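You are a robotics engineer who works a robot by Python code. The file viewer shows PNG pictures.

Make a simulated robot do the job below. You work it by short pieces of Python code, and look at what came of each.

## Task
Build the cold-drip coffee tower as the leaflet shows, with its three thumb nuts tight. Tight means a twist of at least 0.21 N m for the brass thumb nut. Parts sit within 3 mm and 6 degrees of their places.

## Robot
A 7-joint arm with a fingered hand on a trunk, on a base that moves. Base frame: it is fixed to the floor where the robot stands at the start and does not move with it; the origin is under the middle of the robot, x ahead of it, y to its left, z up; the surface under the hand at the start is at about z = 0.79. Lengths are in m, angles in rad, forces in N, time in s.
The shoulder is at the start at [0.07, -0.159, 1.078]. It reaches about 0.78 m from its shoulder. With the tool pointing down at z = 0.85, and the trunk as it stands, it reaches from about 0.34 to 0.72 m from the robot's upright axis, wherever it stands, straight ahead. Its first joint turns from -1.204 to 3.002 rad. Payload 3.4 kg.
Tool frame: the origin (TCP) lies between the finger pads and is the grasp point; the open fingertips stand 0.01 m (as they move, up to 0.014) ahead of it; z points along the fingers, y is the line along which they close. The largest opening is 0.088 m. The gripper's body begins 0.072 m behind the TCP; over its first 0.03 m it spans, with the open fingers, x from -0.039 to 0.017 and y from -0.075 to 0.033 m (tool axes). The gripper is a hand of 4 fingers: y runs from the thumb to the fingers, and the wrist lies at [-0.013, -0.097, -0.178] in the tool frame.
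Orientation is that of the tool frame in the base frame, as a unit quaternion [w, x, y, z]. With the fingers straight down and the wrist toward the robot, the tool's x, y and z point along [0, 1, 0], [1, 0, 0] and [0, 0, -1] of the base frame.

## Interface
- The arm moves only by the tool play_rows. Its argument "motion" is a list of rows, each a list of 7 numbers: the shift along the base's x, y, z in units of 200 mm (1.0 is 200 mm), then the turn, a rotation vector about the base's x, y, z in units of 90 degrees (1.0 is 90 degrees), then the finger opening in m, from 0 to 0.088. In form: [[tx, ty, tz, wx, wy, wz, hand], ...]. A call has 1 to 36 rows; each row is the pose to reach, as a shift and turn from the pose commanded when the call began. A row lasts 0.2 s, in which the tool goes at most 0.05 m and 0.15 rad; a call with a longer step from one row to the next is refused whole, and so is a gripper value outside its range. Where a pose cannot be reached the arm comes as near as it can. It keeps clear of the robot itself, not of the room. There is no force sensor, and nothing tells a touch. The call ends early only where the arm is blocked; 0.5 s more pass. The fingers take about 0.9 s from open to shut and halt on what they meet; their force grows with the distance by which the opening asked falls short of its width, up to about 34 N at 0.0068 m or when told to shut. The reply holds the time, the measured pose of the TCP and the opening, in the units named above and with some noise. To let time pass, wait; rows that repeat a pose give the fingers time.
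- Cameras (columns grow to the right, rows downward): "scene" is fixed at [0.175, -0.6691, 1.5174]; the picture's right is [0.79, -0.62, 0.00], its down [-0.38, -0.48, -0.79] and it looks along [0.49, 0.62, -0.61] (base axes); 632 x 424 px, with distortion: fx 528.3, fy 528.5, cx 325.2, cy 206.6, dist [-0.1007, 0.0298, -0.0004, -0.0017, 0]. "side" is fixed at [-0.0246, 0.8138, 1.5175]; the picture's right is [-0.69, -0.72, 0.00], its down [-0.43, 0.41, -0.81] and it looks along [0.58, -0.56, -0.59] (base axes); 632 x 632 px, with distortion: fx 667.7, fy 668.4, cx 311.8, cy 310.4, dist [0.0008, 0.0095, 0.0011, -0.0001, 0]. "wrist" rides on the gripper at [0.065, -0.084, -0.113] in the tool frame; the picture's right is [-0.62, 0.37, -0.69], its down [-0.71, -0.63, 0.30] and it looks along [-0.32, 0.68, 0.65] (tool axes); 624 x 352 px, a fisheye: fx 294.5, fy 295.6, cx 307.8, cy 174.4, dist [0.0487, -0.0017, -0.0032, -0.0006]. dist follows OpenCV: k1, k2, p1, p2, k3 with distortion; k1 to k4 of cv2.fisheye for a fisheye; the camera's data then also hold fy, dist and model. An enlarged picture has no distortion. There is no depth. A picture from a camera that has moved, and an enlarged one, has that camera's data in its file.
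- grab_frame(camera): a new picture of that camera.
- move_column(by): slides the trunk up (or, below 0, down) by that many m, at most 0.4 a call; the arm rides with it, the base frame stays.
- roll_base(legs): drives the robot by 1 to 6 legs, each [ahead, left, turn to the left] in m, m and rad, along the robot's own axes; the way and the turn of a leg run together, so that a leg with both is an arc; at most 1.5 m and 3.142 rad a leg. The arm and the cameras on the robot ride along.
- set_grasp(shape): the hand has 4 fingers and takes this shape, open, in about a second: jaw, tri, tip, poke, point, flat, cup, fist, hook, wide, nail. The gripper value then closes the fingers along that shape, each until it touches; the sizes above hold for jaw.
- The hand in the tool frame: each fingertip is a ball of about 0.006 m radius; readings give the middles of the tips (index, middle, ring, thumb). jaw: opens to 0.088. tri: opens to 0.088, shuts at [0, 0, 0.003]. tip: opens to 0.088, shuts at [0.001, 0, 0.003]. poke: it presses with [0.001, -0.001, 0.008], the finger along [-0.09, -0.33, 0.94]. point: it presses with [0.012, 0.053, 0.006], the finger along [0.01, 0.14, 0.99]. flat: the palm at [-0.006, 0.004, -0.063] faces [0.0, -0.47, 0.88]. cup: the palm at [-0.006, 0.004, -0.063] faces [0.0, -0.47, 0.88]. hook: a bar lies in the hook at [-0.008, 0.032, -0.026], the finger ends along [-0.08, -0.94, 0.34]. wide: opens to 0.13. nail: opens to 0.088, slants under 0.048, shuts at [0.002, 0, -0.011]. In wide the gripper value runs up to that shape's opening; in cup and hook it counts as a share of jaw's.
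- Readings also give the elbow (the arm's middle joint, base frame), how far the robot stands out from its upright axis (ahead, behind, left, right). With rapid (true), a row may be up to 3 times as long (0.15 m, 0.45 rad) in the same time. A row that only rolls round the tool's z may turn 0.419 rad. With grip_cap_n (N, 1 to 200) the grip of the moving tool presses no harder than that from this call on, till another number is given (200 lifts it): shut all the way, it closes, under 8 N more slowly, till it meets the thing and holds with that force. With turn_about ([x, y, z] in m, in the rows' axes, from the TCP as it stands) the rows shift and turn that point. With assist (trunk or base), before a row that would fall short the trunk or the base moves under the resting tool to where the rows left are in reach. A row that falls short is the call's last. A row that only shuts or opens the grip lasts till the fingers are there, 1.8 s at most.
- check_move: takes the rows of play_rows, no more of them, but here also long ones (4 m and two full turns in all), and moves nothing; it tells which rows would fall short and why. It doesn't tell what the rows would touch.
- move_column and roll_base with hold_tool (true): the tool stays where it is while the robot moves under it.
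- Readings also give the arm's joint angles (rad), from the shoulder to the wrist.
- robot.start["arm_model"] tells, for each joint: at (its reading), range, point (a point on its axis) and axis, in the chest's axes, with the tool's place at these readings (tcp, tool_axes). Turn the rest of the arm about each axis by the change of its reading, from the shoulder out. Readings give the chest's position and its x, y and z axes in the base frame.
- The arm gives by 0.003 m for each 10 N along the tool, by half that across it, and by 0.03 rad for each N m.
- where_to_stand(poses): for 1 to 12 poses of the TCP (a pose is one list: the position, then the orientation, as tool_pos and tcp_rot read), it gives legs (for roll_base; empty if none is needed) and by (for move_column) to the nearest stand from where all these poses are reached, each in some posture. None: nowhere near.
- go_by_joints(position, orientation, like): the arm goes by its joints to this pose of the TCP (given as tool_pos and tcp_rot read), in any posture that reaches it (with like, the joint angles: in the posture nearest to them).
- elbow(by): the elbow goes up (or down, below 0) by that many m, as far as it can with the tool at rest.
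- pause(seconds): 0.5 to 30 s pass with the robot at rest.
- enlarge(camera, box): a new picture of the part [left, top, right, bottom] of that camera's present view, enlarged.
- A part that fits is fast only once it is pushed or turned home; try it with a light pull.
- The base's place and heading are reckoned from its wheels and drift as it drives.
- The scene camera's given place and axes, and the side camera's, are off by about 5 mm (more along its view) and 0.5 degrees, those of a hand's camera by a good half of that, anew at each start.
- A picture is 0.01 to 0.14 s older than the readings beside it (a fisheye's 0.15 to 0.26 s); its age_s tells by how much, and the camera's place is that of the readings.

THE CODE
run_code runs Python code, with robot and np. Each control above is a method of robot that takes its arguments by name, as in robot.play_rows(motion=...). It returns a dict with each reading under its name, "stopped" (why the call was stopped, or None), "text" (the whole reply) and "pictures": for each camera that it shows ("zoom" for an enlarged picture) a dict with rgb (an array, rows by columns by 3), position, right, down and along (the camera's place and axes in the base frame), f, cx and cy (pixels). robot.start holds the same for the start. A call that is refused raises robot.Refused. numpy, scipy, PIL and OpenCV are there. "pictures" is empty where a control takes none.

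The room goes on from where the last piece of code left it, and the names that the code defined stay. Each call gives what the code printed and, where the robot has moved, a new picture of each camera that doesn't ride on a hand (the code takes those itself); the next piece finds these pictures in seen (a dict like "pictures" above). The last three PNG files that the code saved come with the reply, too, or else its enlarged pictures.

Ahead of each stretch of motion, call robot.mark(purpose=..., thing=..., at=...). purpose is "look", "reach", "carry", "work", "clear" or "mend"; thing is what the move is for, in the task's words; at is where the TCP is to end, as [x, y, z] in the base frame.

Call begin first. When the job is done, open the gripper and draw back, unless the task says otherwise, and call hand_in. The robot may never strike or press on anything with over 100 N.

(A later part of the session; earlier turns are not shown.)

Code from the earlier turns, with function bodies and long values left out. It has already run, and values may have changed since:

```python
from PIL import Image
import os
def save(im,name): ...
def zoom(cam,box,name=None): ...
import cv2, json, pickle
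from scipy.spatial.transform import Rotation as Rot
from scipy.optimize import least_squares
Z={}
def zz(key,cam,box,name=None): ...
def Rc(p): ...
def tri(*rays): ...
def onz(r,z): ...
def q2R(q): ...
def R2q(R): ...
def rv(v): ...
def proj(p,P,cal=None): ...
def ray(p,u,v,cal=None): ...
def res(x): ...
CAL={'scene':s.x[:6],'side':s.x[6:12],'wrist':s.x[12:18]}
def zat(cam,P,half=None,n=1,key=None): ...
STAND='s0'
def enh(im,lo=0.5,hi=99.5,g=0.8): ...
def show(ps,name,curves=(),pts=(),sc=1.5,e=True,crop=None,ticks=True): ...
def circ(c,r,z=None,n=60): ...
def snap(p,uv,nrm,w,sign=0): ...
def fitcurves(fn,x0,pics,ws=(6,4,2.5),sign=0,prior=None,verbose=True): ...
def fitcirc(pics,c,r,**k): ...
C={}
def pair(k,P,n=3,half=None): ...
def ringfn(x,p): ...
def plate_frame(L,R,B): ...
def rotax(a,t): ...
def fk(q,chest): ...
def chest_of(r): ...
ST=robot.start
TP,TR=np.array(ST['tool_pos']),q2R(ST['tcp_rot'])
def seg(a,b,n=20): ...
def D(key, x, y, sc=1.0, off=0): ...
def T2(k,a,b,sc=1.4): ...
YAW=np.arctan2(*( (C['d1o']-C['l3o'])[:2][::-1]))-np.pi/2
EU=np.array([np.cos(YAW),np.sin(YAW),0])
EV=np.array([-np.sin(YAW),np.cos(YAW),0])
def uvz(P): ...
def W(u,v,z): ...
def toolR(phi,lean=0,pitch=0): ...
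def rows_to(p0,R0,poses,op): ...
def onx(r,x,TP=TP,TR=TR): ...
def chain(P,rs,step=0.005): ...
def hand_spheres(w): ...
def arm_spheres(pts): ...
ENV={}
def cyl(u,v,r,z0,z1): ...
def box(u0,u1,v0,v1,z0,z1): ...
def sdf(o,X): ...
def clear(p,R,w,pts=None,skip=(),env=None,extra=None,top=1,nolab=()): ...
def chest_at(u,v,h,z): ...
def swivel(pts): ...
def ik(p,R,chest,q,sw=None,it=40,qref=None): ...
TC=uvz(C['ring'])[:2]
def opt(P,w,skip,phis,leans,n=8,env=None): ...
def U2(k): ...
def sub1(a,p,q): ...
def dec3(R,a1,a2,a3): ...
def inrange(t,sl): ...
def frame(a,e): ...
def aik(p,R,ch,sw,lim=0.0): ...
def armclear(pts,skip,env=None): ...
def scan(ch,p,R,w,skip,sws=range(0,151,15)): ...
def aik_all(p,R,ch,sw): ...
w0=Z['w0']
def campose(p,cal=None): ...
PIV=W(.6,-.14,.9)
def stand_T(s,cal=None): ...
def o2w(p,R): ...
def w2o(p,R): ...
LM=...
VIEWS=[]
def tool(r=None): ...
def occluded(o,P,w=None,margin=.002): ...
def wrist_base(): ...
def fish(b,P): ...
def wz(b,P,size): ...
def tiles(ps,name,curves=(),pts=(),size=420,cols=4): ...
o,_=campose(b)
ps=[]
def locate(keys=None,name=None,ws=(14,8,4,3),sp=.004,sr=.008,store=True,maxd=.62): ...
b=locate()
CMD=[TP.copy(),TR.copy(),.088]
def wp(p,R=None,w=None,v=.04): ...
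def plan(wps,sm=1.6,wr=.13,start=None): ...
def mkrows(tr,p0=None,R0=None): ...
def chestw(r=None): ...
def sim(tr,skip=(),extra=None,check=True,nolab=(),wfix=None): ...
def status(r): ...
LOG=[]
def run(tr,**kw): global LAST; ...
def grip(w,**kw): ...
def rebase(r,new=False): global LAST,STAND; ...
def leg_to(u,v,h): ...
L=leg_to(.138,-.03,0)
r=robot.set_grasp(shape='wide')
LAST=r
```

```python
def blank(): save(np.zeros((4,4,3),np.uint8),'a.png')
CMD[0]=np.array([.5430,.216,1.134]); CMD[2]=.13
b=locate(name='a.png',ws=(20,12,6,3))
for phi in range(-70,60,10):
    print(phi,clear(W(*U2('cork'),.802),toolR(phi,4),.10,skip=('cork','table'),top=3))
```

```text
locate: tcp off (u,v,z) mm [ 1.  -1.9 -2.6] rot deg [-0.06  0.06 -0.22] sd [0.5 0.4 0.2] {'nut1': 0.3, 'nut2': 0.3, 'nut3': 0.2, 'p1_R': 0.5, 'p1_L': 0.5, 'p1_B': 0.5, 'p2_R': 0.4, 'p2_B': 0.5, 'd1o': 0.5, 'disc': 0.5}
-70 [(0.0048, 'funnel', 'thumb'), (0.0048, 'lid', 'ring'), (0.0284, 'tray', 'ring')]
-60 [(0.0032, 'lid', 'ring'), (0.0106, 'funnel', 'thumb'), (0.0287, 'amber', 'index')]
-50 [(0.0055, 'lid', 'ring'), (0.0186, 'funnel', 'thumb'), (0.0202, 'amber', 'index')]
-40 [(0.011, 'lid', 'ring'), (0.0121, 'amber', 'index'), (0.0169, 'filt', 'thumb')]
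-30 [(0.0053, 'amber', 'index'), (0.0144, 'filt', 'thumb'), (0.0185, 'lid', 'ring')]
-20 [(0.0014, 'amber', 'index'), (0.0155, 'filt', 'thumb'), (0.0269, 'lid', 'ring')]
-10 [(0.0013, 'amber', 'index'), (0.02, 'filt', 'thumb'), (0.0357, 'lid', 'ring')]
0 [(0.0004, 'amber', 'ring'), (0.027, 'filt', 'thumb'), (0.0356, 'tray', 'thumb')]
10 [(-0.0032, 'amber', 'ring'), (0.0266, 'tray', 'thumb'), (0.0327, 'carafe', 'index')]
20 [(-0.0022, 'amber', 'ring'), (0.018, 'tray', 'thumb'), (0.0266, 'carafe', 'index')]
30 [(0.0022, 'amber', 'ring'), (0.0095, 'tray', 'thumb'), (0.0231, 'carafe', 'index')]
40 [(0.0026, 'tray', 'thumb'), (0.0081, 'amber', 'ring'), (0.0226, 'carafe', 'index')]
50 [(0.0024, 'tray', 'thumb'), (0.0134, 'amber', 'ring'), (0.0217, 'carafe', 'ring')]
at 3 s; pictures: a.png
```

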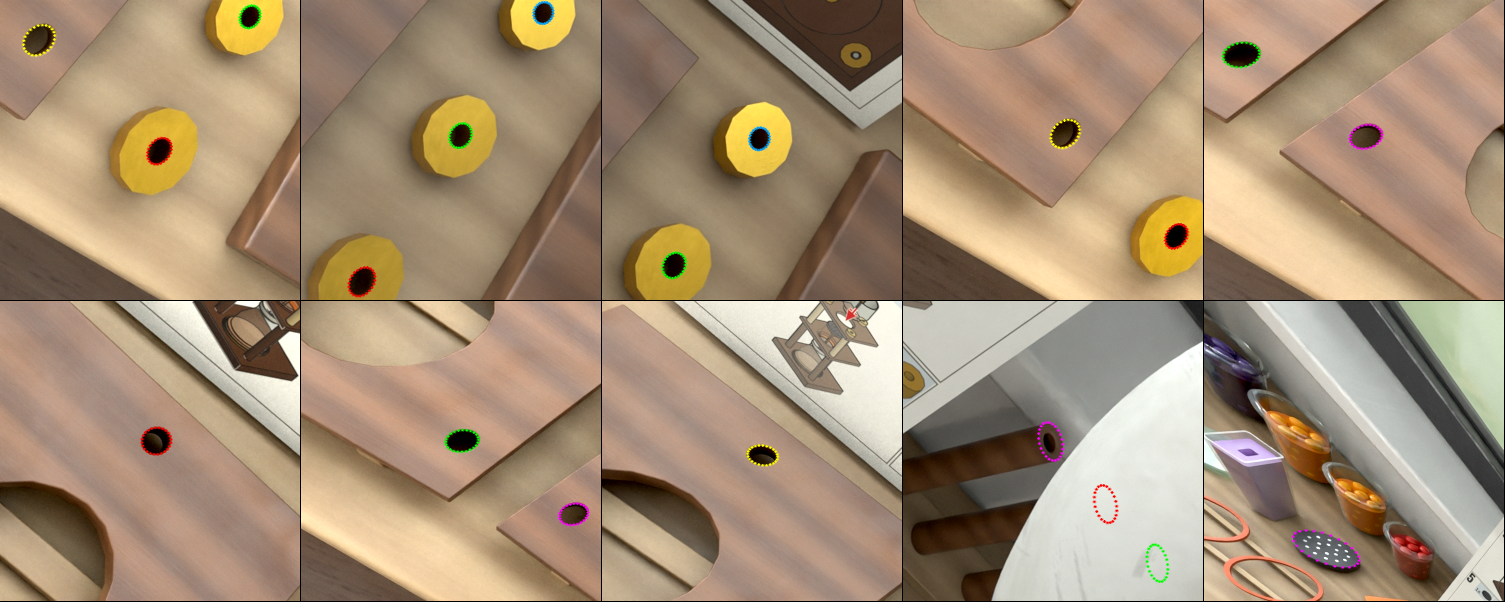

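```python
def handeye(verbose=True):
    stands=sorted({v['b']['stand'] for v in VIEWS})
    def mk(x):
        cal=dict(CAL); cal['wrist']=x[:6]; cal['glob']=x[6:9]
        for i,s in enumerate(stands): cal[s]=x[9+3*i:12+3*i]
        return cal
    def err(v,cal):
        o,R=campose(v['b'],cal); return np.r_[v['pose'][0]-o,Rot.from_matrix(v['pose'][1]@R.T).as_rotvec()]
    for v in VIEWS:
        if 'Li' not in v: v['Li']=np.linalg.inv(np.linalg.cholesky(np.linalg.inv(v['H'])+np.diag([.0005**2]*3+[.0012**2]*3)))
    def f(x):
        cal=mk(x); r=[x[:3]/.002,x[3:6]/.004,x[6:8]/.001,[x[8]/.003]]
        for s in stands: r.append(cal[s]/(np.array([.003,.003,.004]) if s=='s0' else .02))
        for v in VIEWS: r.append(v['Li']@err(v,cal))
        return np.concatenate(r)
    x0=np.r_[CAL['wrist'],CAL['glob'],np.concatenate([CAL[s] for s in stands])]
    s=least_squares(f,x0,x_scale=1e-3,loss='soft_l1',f_scale=1.5); CAL.update(mk(s.x))
    if verbose:
        print('wrist',CAL['wrist'],'glob',CAL['glob'],STAND,CAL[STAND],'sd',np.round(np.sqrt(np.diag(np.linalg.inv(s.jac.T@s.jac)))[[0,1,2,8,-3,-2]]*1e3,1))
        for v in VIEWS[-4:]: e=err(v,CAL); print('  ',v['t'],np.round(uvz(e[:3])*1e3,1),np.round(np.degrees(uvz(e[3:])),2))
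handeye()
Rk=toolR(-40,4); Pk=W(*U2('cork'),.802)+Rk[:,0]*.002
tr=plan([wp(W(.60,-.20,1.15),toolR(-22,2),.13,.045),wp(W(.63,-.34,1.08),toolR(-36,4),.10,.045),wp(Pk+[0,0,.12],Rk,None,.04),wp(Pk+[0,0,.04],v=.025)])
sim(tr)
```

```text
wrist [-0.0003 -0.0001  0.0006 -0.0002  0.0001  0.0001] glob [-0.0001  0.     -0.0014] s1 [ 0.0003 -0.0018 -0.0032] sd [1.7 1.7 1.7 1.8 2.  1.8]
   0.0 [ 0.  -0.1  0.3] [ 0.03 -0.02  0.  ]
   2.6 [ 0.   0.1 -0.4] [-0.04  0.01 -0.  ]
19 rows; hand [(0.0104, 'amber', 'index', 17), (0.0513, 'rodR', 'thumb', 8), (0.0625, 'rodB', 'middle', 4), (0.1002, 'rodL', 'thumb', 2)] arm (np.float64(0.084), 'rodR', 15) q [ 2.15  1.25  0.7   1.9   0.95  1.05 -1.56] sw 72 e 0.0002
Traceback (most recent call last):
  File "code28", line 25, in <module>
    sim(tr)
    ~~~^^^^
  File "code26", line 63, in sim
    r=robot.check_move(motion=mkrows(t)); print('check:',r['would fall short'])
                                                         ~^^^^^^^^^^^^^^^^^^^^
KeyError: 'would fall short'
at 3 s; pictures: scene, side
```

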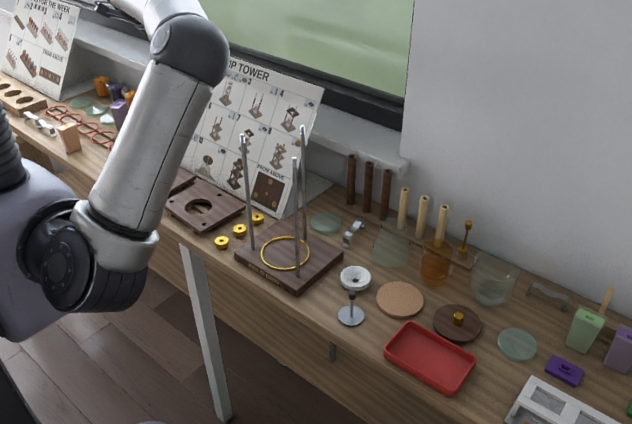

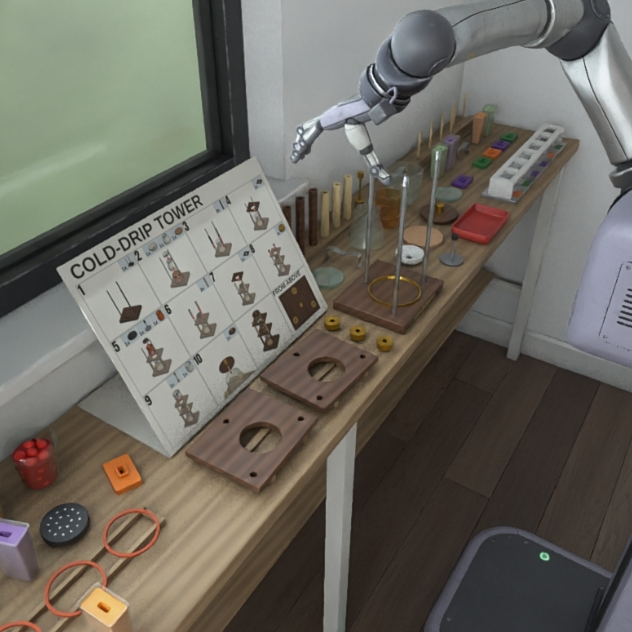

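```python
def sim(tr,skip=(),extra=None,check=True,nolab=(),wfix=None):
    ch=chestw(); q=np.array(LAST['joint angles']); worst=[];wa=[]
    for i,(p,R,w) in enumerate(tr):
        q,e,pts=ik(p,R,ch,q,it=10); worst.append((*clear(p,R,wfix or w,skip=skip,extra=extra,nolab=nolab),i)); a=armclear(pts,skip); wa.append((round(float(a[0]),3),a[1],i))
    seen_={}
    for x in sorted(worst): seen_.setdefault(x[1],x)
    print(len(tr),'rows; hand',list(seen_.values())[:4],'arm',min(wa),'q',np.round(q,2),'sw',round(swivel(pts)),'e',round(e,4))
    if check:
        t=tr if len(tr)<=36 else [tr[i] for i in np.round(np.linspace(0,len(tr)-1,36)).astype(int)]
        r=robot.check_move(motion=mkrows(t)); s=r['text'].split('fingertips')[0].strip(); print('check:',s); return 'would fall short' not in r
if sim(tr):
    r=run(tr); print(r['fingertips'])
    b=locate(name='a.png')
    ps=pair('t',Pk+[0,0,.015],n=1); p,R=tool(); show(ps,'b.png',[circ(C['cork'],C['cork'][3])],[p+R@np.array(t) for t in r['fingertips']],sc=1.4)
```

```text
19 rows; hand [(0.0104, 'amber', 'index', 17), (0.0513, 'rodR', 'thumb', 8), (0.0625, 'rodB', 'middle', 4), (0.1002, 'rodL', 'thumb', 2)] arm (0.084, 'rodR', 15) q [ 2.15  1.25  0.7   1.9   0.95  1.05 -1.56] sw 72 e 0.0002
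check: every row is in reach
t 7.7 stopped None tcp [ 0.6415 -0.3734  0.843 ] err mm [-2.5  0.2  0.8] deg [-0.13 -0.07  0.16] open 0.0998 q [2.173, 1.26, 0.696, 1.92, 0.946, 1.066, -1.564] sw 72 chest z 1.0762
[[0.0058, 0.0554, -0.001], [-0.0093, 0.0565, 0.0003], [-0.0224, 0.0568, -0.0036], [0.0001, -0.0559, -0.0019]]
locate: tcp off (u,v,z) mm [ 1.6 -0.3 -2. ] rot deg [0.13 0.49 0.13] sd [1.5 0.9 0.4] {'funnel': 0.2, 'cork': 0.4}
at 8 s; pictures: scene, side, a.png, b.png
```

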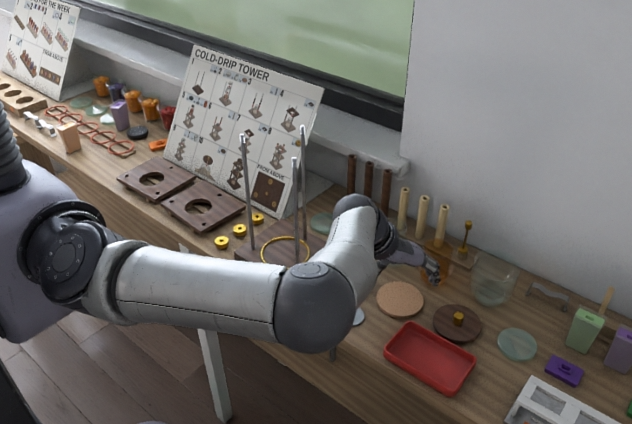

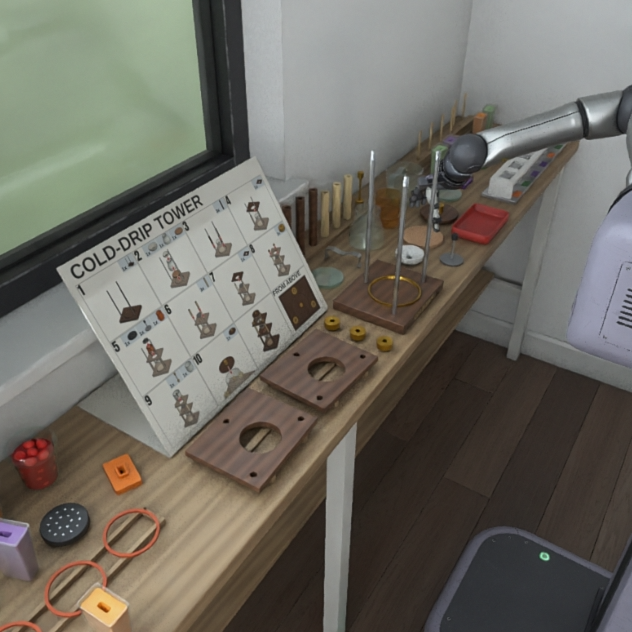

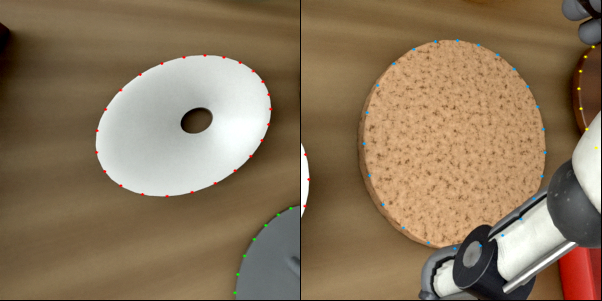

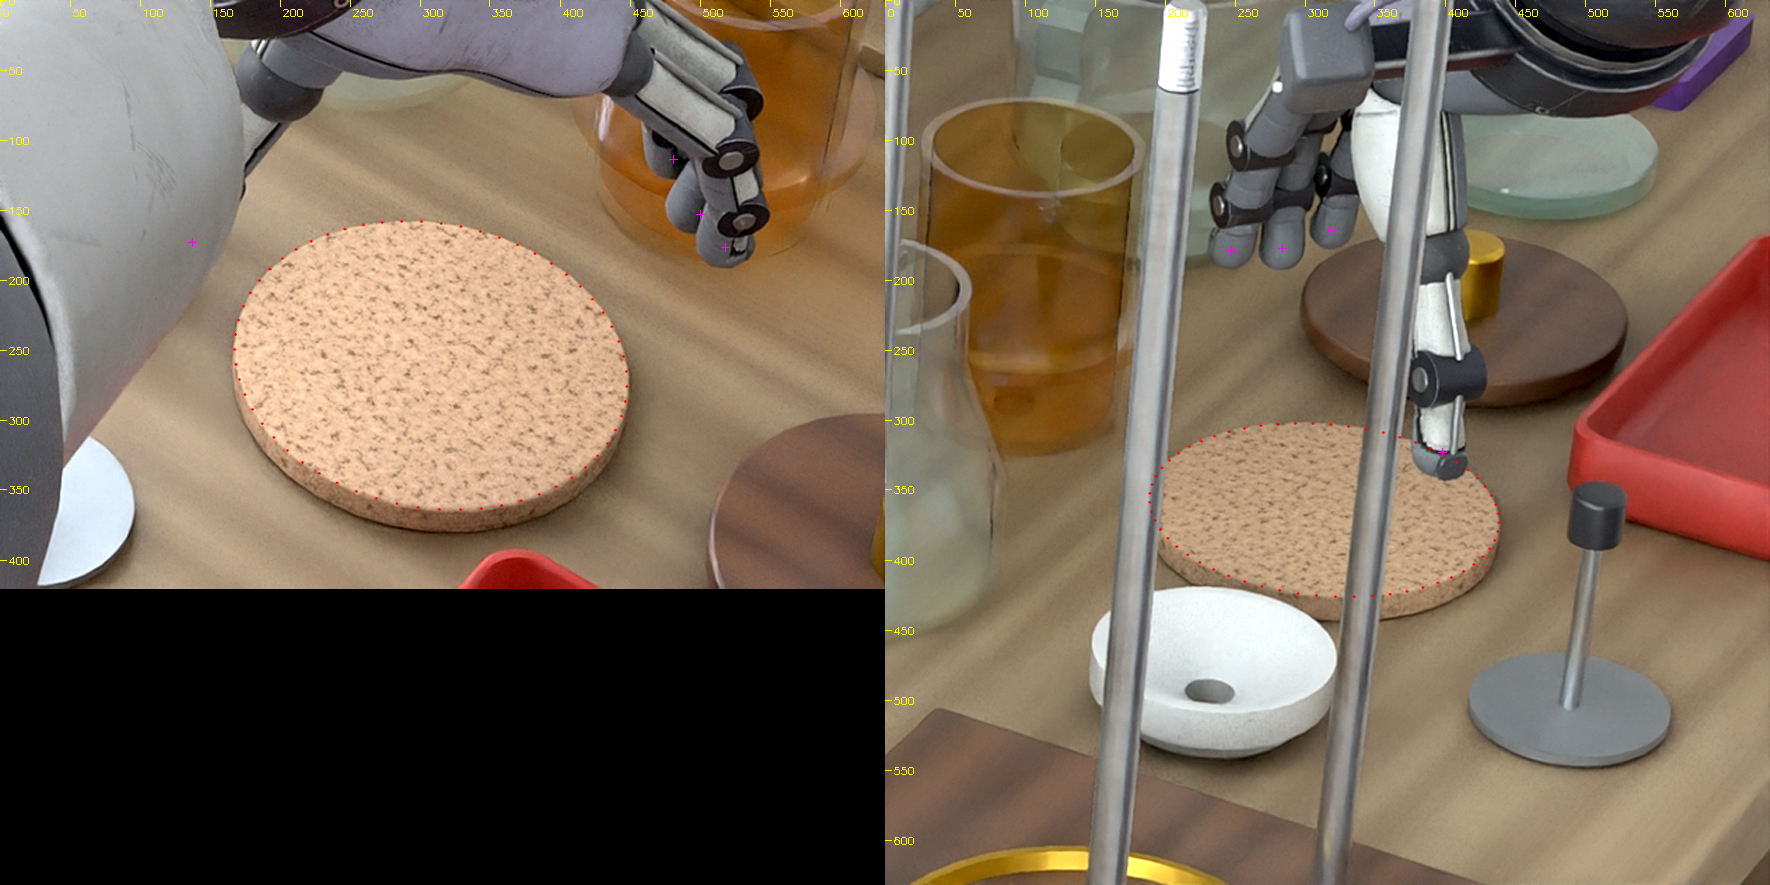

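```python
Pg=Pk.copy(); Pg[2]=.798; Pg+=EU*.001
tr=plan([wp(Pg+[0,0,.012],v=.02),wp(Pg,v=.008)],sm=1.0)
r=run(tr); print(r['fingertips'])
r=grip(0.0,grip_cap_n=10); print(r['fingertips'])
ps=pair('t',Pk,n=1); p,R=tool(); show(ps,'b.png',[circ(C['cork'],C['cork'][3])],[p+R@np.array(t) for t in r['fingertips']],sc=1.4)
b=wrist_base(); z=wz(b,C['cork'][:3],.065); show(z,'a.png',[circ(C['cork'],C['cork'][3])],[p+R@np.array(t) for t in r['fingertips']],sc=1.4)
```

```text
t 9.0 stopped None tcp [ 0.6451 -0.3701  0.8007] err mm [0.  3.5 2.7] deg [-0.13 -0.06  0.1 ] open 0.0998 q [2.056, 1.196, 0.663, 1.868, 0.864, 0.965, -1.442] sw 66 chest z 1.0762
[[0.0058, 0.0554, -0.001], [-0.0093, 0.0565, 0.0003], [-0.0224, 0.0568, -0.0036], [0.0001, -0.0559, -0.0019]]
t 10.4 stopped None tcp [ 0.6449 -0.3699  0.8012] err mm [-0.1  3.7  3.2] deg [-0.13 -0.06  0.1 ] open 0.0802 q [2.058, 1.196, 0.663, 1.868, 0.864, 0.967, -1.443] sw 67 chest z 1.0762
[[0.0042, 0.0442, 0.0036], [-0.0086, 0.0452, 0.0041], [-0.0231, 0.042, 0.0001], [0.0012, -0.0495, 0.0015]]
at 10 s; pictures: scene, side, b.png, a.png
```

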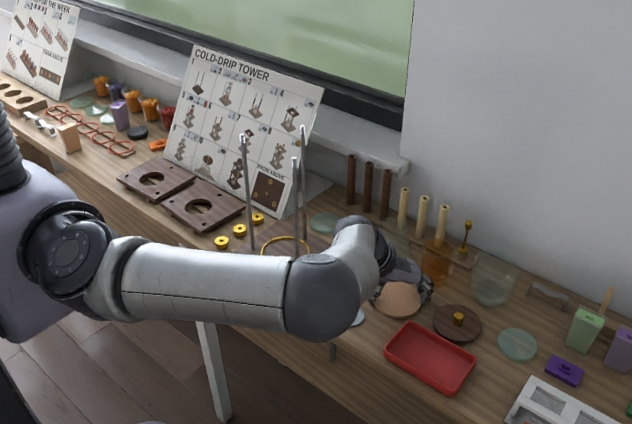

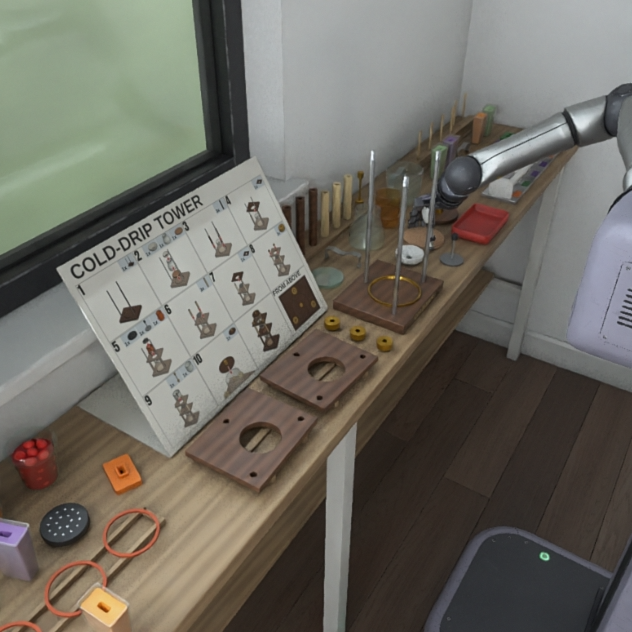

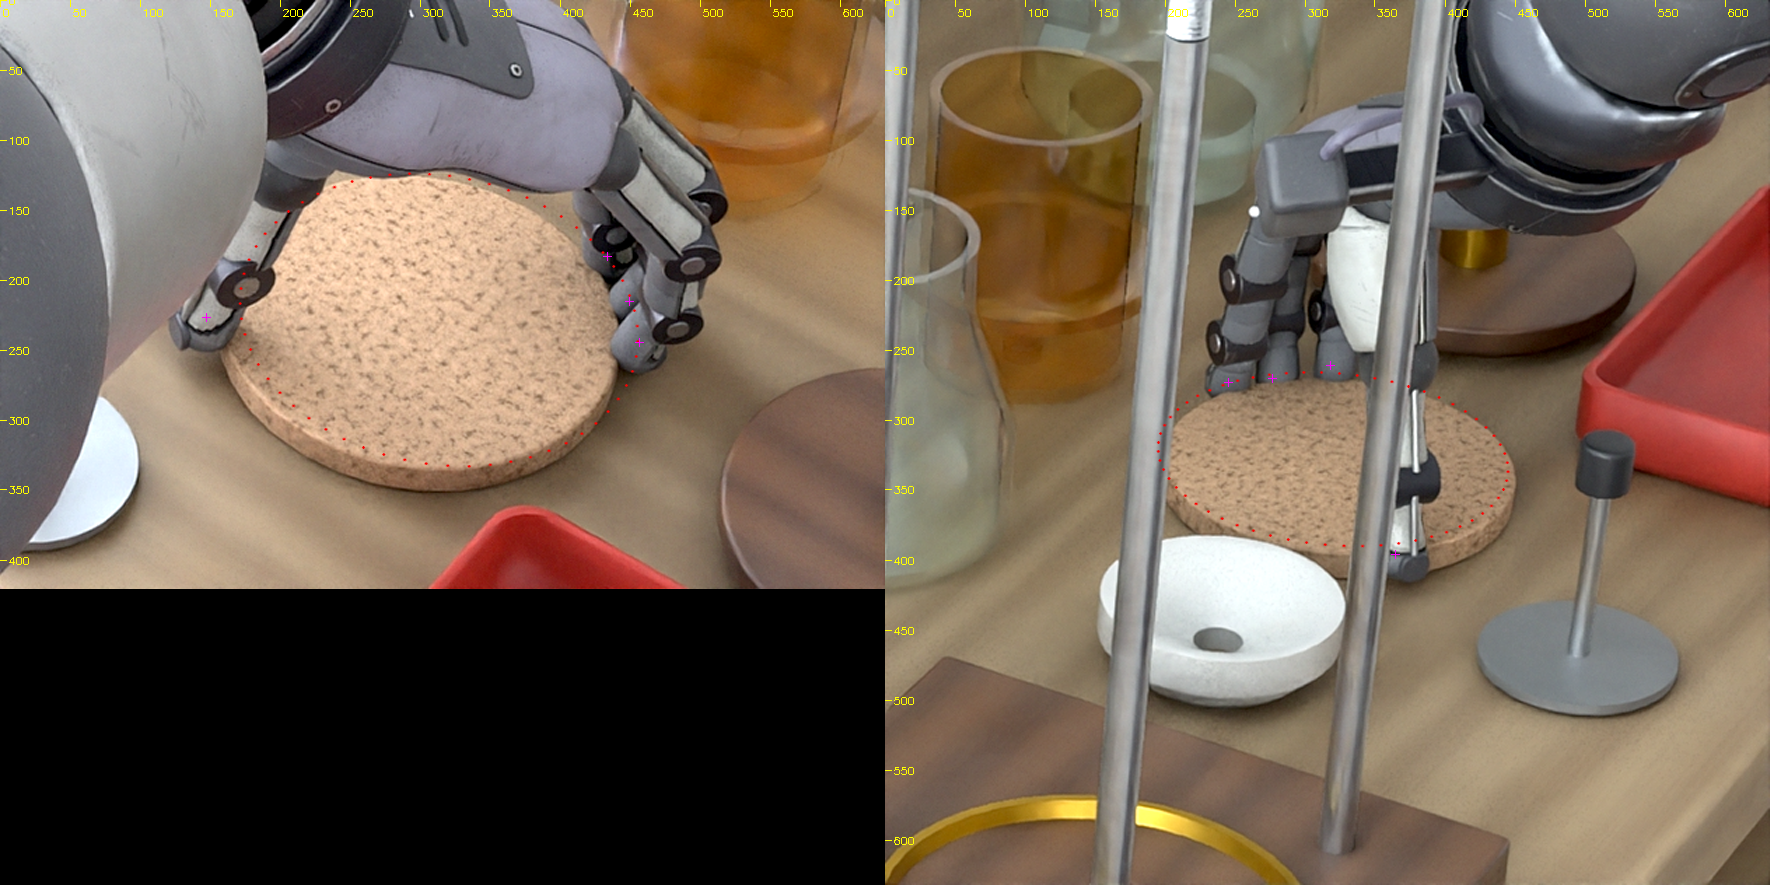

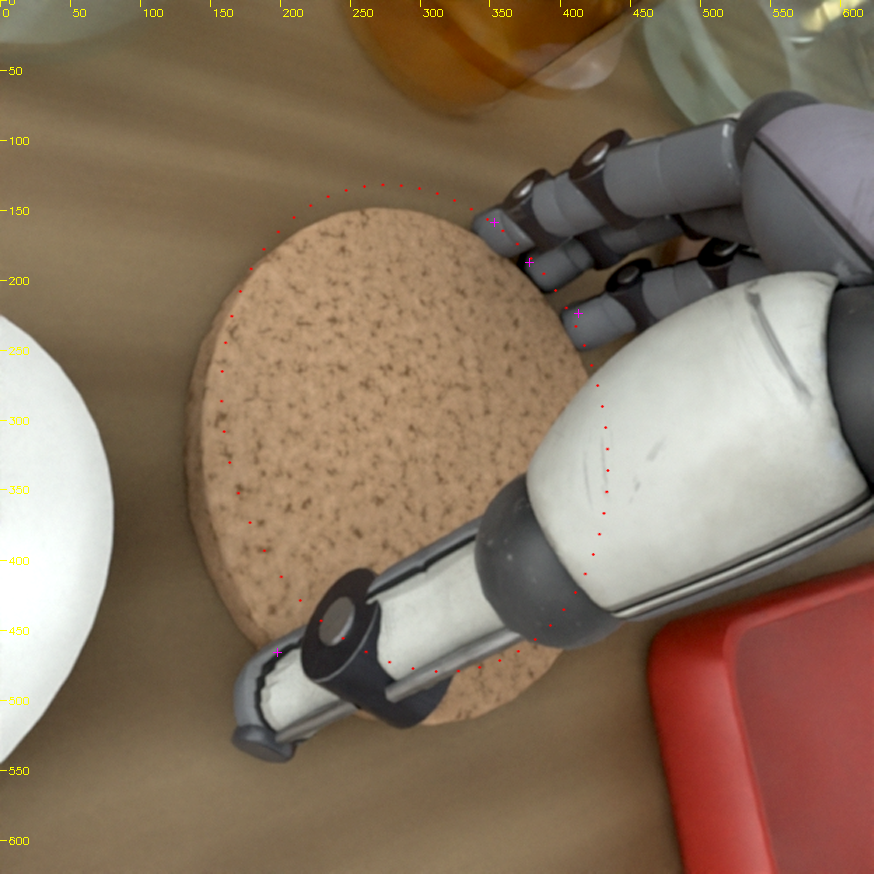

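```python
for v in VIEWS: print((np.array(v['b']['position'])-v['tool'][0])@v['tool'][1])
robot.mark(purpose='carry',thing='cork coaster',at=[float(x) for x in W(*TC,.825)])
p,R=o2w(CMD[0],CMD[1])
tr=plan([wp(p+[0,0,.012],v=.008),wp(p+[0,0,.11],v=.035)],sm=1.0)
r=run(tr); print(r['fingertips'])
p,R=tool(); c0=p+R@np.array([-.003,-.001,0]); 
ps=pair('t',c0,n=1)
x=fitcirc(ps,c0,.0437,ws=(14,8,4,2)); print((x[:3]-p)@R)
show(ps,'b.png',[circ(x,x[3])],[p+R@np.array(t) for t in r['fingertips']],sc=1.4)
b=locate(keys=['funnel','filt','lid','ring','l1o','l2o','l3o','d3o','d2o'],name='a.png')
```

```text
[ 0.0656 -0.0849 -0.1118]
[ 0.0668 -0.0845 -0.1127]
[ 0.0658 -0.0845 -0.1139]
t 12.3 stopped None tcp [ 0.6448 -0.3716  0.9081] err mm [-0.2  2.   0.1] deg [-0.13 -0.07  0.16] open 0.0521 q [2.34, 1.271, 0.723, 1.925, 1.093, 1.187, -1.698] sw 77 chest z 1.0762
[[0.005, 0.0278, 0.0035], [-0.0093, 0.024, 0.0035], [-0.0226, 0.0215, 0.0008], [0.0004, -0.0355, 0.003]]
fit [ 0.7079 -0.2228  0.9078  0.0433] med 0.6 n 99
[-0.0024 -0.0017  0.0001]
too few landmarks 1
at 14 s; pictures: scene, side, b.png
```

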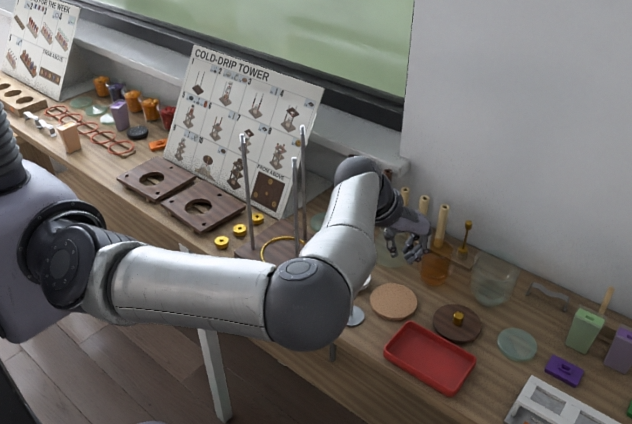

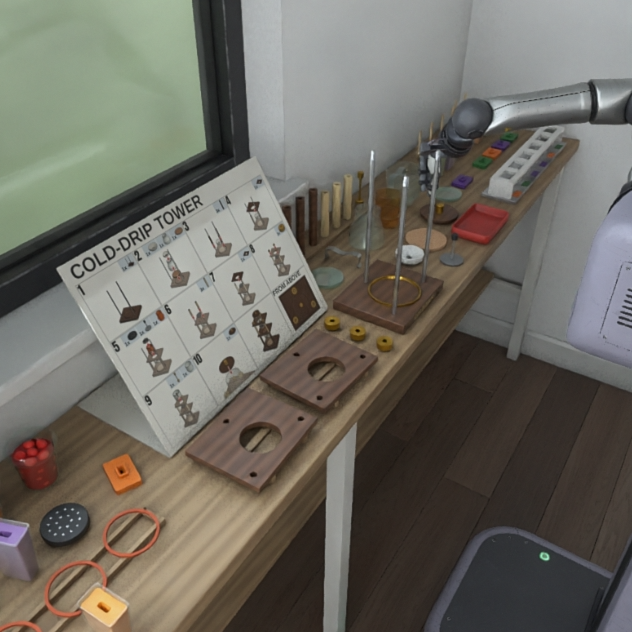

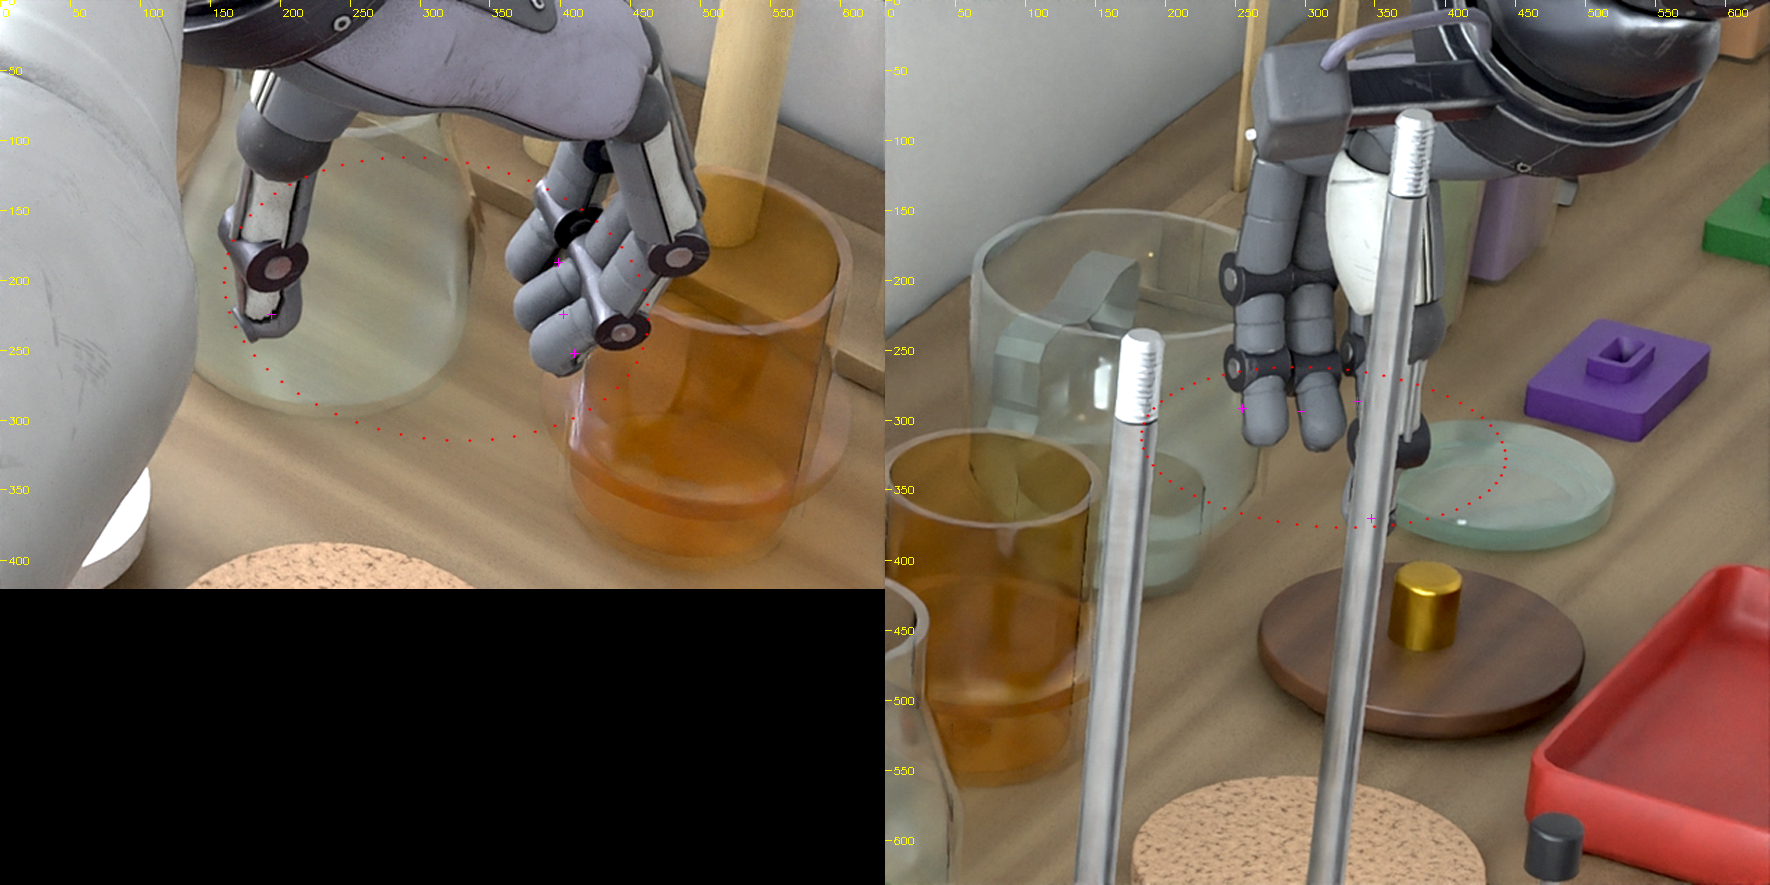

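```python
r=robot.pause(seconds=0.5); LAST=r; status(r); print(r['fingertips'])
ps=pair('t',[.70,-.225,.80],n=2)
x=fitcirc(ps,[.698,-.222,.7976],.0437,ws=(25,14,8,4,2)); print(uvz(x[:3]),U2('cork'))
def edge2(y,p):
    o,_=campose(p); a=np.arctan2(o[1]-y[1],o[0]-y[0])
    def arc(r,z,a0,a1,n=60):
        t=np.linspace(a0,a1,n); return np.stack([y[0]+r*np.cos(t),y[1]+r*np.sin(t),z+0*t],1)
    return [arc(y[3],y[2],a+1.6,a+2*np.pi-1.6),arc(y[3],y[4],a-1.3,a+1.3)]
y=fitcurves(edge2,[*x,.791],ps,ws=(4,3,2))
show(ps,'b.png',[circ(x,x[3]),circ(y,y[3],y[4])],sc=1.4)
b=wrist_base(); print(b['position']); z=wz(b,x[:3],.07); show(z,'a.png',[circ(x,x[3])],sc=1.4)
for l,c in LOG:
    pf=fk(np.array(l['joint angles']),chest_of(l))[0]
    print(l['time'],np.round((np.array(l['tool_pos'])-c[0])*1e3,1),np.round((pf-c[0])*1e3,1),l['chest position'],l['robot x, y, heading'])
```

```text
t 14.2 stopped None tcp [ 0.6447 -0.3716  0.908 ] err mm [-0.3  2.  -0. ] deg [-0.13 -0.07  0.16] open 0.0 q [2.34, 1.272, 0.723, 1.925, 1.093, 1.187, -1.698] sw 77 chest z 1.0762
[[0.0051, 0.0023, 0.003], [-0.0089, 0.0016, 0.0032], [-0.0222, 0.0014, -0.0007], [0.0008, -0.0091, 0.0027]]
fit [ 0.6971 -0.2212  0.7976  0.0437] med 0.25 n 176
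[ 0.6318 -0.3684  0.7976] [ 0.6427 -0.3751]
fit [ 0.6972 -0.2214  0.7975  0.0438  0.791 ] med 0.25 n 226
[ 0.6621 -0.1304  1.0268]
7.7 [-2.5 -0.4  0.8] [-2.4  1.4  2.6] [0.141, -0.002, 1.0762] [0.1402, -0.0013, 0.221]
9.0 [-0.7  3.4  2.7] [-1.2  2.4  1.9] [0.1412, -0.0021, 1.0762] [0.1402, -0.0013, 0.221]
10.4 [-0.9  3.6  3.2] [-1.   2.3  3. ] [0.1409, -0.0019, 1.0762] [0.1402, -0.0013, 0.221]
12.3 [-0.6  1.9  0.1] [-0.7  2.2  1.6] [0.1411, -0.0021, 1.0762] [0.1401, -0.0013, 0.221]
at 14 s; pictures: scene, side, b.png, a.png
```

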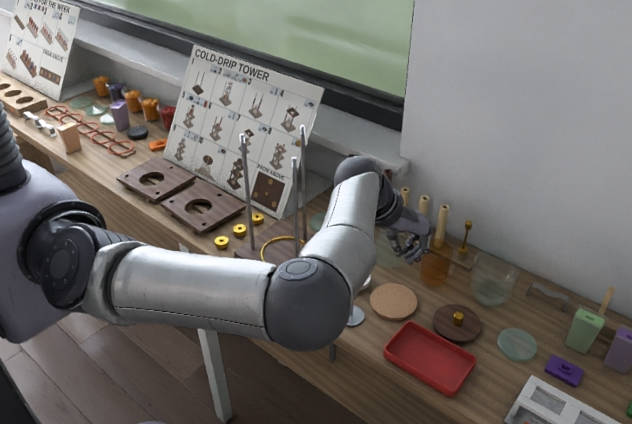

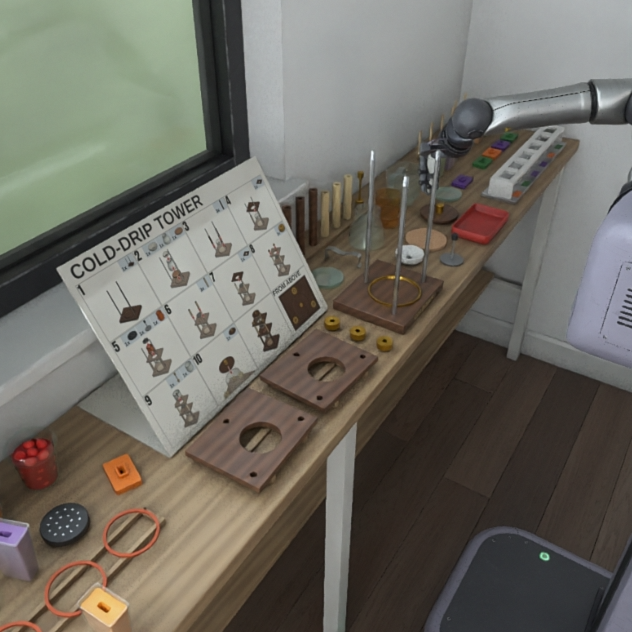

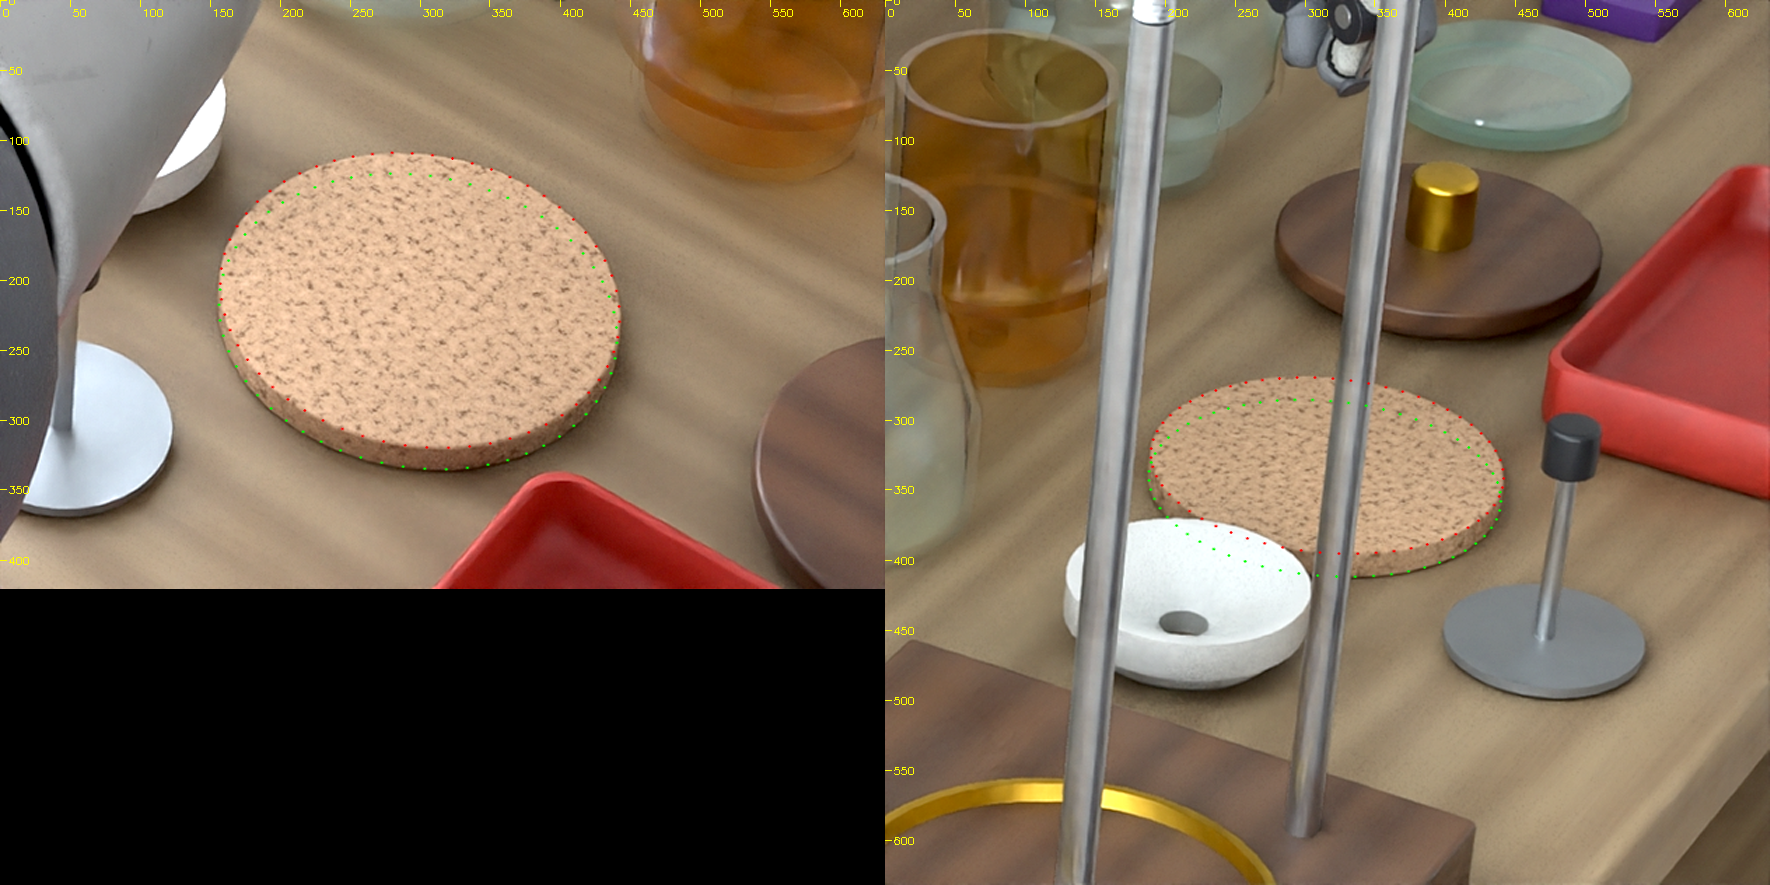

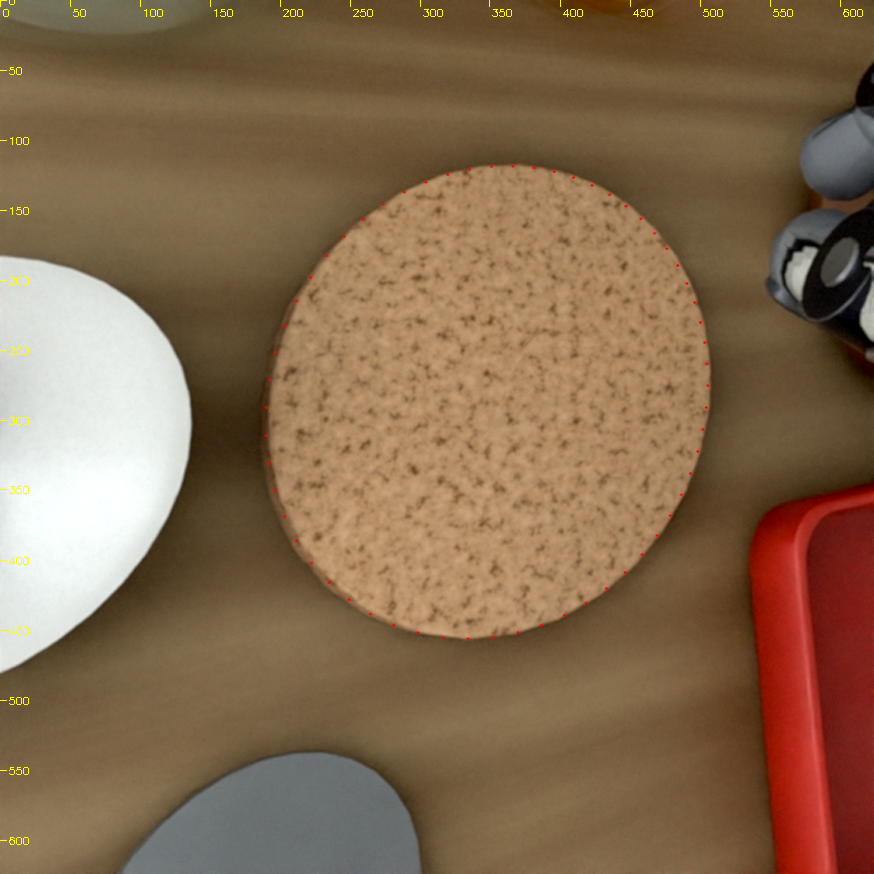

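```python
C['cork'][:3]=[.6972,-.2213,.7976]; LM['cork'][:3]=C['cork'][:3]; ENV['cork']=cyl(*U2('cork'),.044,.79,.798)
MOUNT=[((np.array(v['b']['position'])-v['tool'][0])@v['tool'][1],v['tool'][1].T@Rc(v['b'])) for v in VIEWS]
CLOG=[]
def camtool(add=True):
    b=wrist_base(); p,R=np.array(LAST['tool_pos']),q2R(LAST['tcp_rot'])
    if add: MOUNT.append(((np.array(b['position'])-p)@R,R.T@Rc(b)))
    Rm=Rot.from_matrix([m[1] for m in MOUNT]).mean().as_matrix(); m=np.clip(np.mean([m[0] for m in MOUNT],0),np.array([.0645,-.0845,-.1135]),np.array([.0655,-.0835,-.1125]))
    U,S,Vt=np.linalg.svd(Rc(b)); R=U@Vt@Rm.T; return np.array(b['position'])-R@m,R
def status(r):
    p,R=tool(r); cp,cR=o2w(CMD[0],CMD[1]); pts=fk(np.array(r['joint angles']),chestw(r))[2]; pc,Rc_=o2w(*camtool())
    CLOG.append((r['time'],pc-cp,p-cp))
    print('t',r['time'],'stopped',r['stopped'],'tcp(cam)',uvz(pc),'err cam',np.round(uvz(pc-cp)*1e3,1),'read',np.round(uvz(p-cp)*1e3,1),'deg',np.round(np.degrees(uvz(Rot.from_matrix(Rc_@cR.T).as_rotvec())),2),'open',r['opening'],'q',r['joint angles'],'sw',round(swivel(pts)),'chest z',r['chest position'][2])
status(LAST)
b=locate(keys=['funnel','cork','filt','lid'],name='a.png')
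for phi in range(-60,20,10):
    print(phi,clear(W(*U2('cork'),.80),toolR(phi,5,1.5),.10,skip=('cork','table'),top=3))
print(uvz(toolR(0,0,1.5)@np.array([0,-.05,0])))
```

```text
t 14.2 stopped None tcp(cam) [ 0.6449 -0.3725  0.9084] err cam [-0.1  1.1  0.4] read [-0.3  2.  -0. ] deg [-0.13 -0.04  0.07] open 0.0 q [2.34, 1.272, 0.723, 1.925, 1.093, 1.187, -1.698] sw 77 chest z 1.0762
locate: tcp off (u,v,z) mm [ 0.6  0.4 -0.1] rot deg [0.1  0.34 0.32] sd [3.1 1.1 0.5] {'funnel': 0.1, 'cork': 0.4}
-60 [(0.0091, 'funnel', 'thumb'), (0.0117, 'lid', 'ring'), (0.0197, 'filt', 'thumb')]
-50 [(0.0112, 'filt', 'thumb'), (0.0121, 'lid', 'ring'), (0.0178, 'funnel', 'thumb')]
-40 [(0.0046, 'filt', 'thumb'), (0.016, 'lid', 'ring'), (0.0212, 'amber', 'index')]
-30 [(0.0013, 'filt', 'thumb'), (0.0156, 'amber', 'index'), (0.0183, 'filtk', 'thumb')]
-20 [(0.0025, 'filt', 'thumb'), (0.0129, 'amber', 'index'), (0.0195, 'filtk', 'thumb')]
-10 [(0.0076, 'filt', 'thumb'), (0.0131, 'amber', 'middle'), (0.0247, 'filtk', 'thumb')]
0 [(0.0107, 'amber', 'ring'), (0.0153, 'filt', 'thumb'), (0.0326, 'filtk', 'thumb')]
10 [(0.0085, 'amber', 'ring'), (0.0243, 'filt', 'thumb'), (0.0325, 'tray', 'thumb')]
[-0.05   -0.     -0.0013]
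at 14 s; pictures: a.png
```

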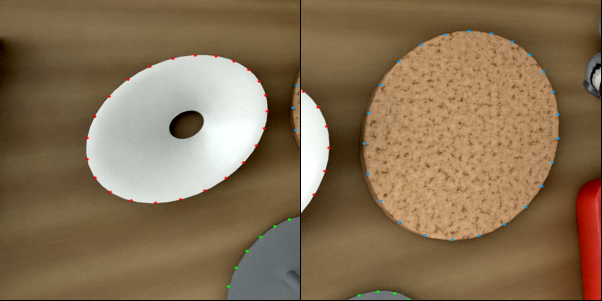

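```python
robot.mark(purpose='mend',thing='cork coaster',at=[float(x) for x in (*C['cork'][:2],.797)])
Rk=toolR(-50,5,1.5); Pg=W(*U2('cork'),.7935)+Rk[:,0]*.003+Rk[:,1]*.001-EV*.002; Pg[2]=.7935
p,R=o2w(CMD[0],CMD[1])
tr=plan([wp(Pg+[0,0,.085],Rk,.10,.008),wp(Pg+[0,0,.02],v=.02),wp(Pg,v=.008)],sm=1.0)
sim(tr,skip=('cork',))
r=run(tr); print(r['fingertips'])
ps=pair('t',Pg,n=1); p,R=o2w(*camtool(False)); tips=[p+R@np.array(t) for t in r['fingertips']]; print(uvz(np.array(tips).T.T[0]),[round(t[2],4) for t in tips],(C['cork'][:3]-p)@R)
show(ps,'b.png',[circ(C['cork'],C['cork'][3])],tips,sc=1.4)
b=wrist_base(); z=wz(b,C['cork'][:3],.07); show(z,'a.png',[circ(C['cork'],C['cork'][3])],tips,sc=1.4)
```

```text
11 rows; hand [(-0.007, 'table', 'thumb', 10), (0.0239, 'funnel', 'thumb', 6), (0.0263, 'amber', 'index', 5)] arm (0.063, 'rodR', 4) q [ 2.05  1.15  0.64  1.91  0.81  1.08 -1.19] sw 64 e 0.0001
check: every row is in reach
t 16.9 stopped None tcp(cam) [ 0.6334 -0.3701  0.7945] err cam [-1.4 -0.7  1. ] read [-1.7 -0.5 -0.2] deg [0.   0.01 0.25] open 0.1006 q [2.039, 1.168, 0.651, 1.918, 0.806, 1.087, -1.197] sw 65 chest z 1.0768
[[0.0051, 0.0547, -0.0016], [-0.0088, 0.0564, -0.0002], [-0.0233, 0.056, -0.0033], [0.0003, -0.0559, -0.0021]]
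[ 0.6724 -0.4087  0.798 ] [np.float64(0.798), np.float64(0.7954), np.float64(0.7972), np.float64(0.7952)] [ 0.0001 -0.0021 -0.0031]
at 17 s; pictures: scene, side, b.png, a.png
```

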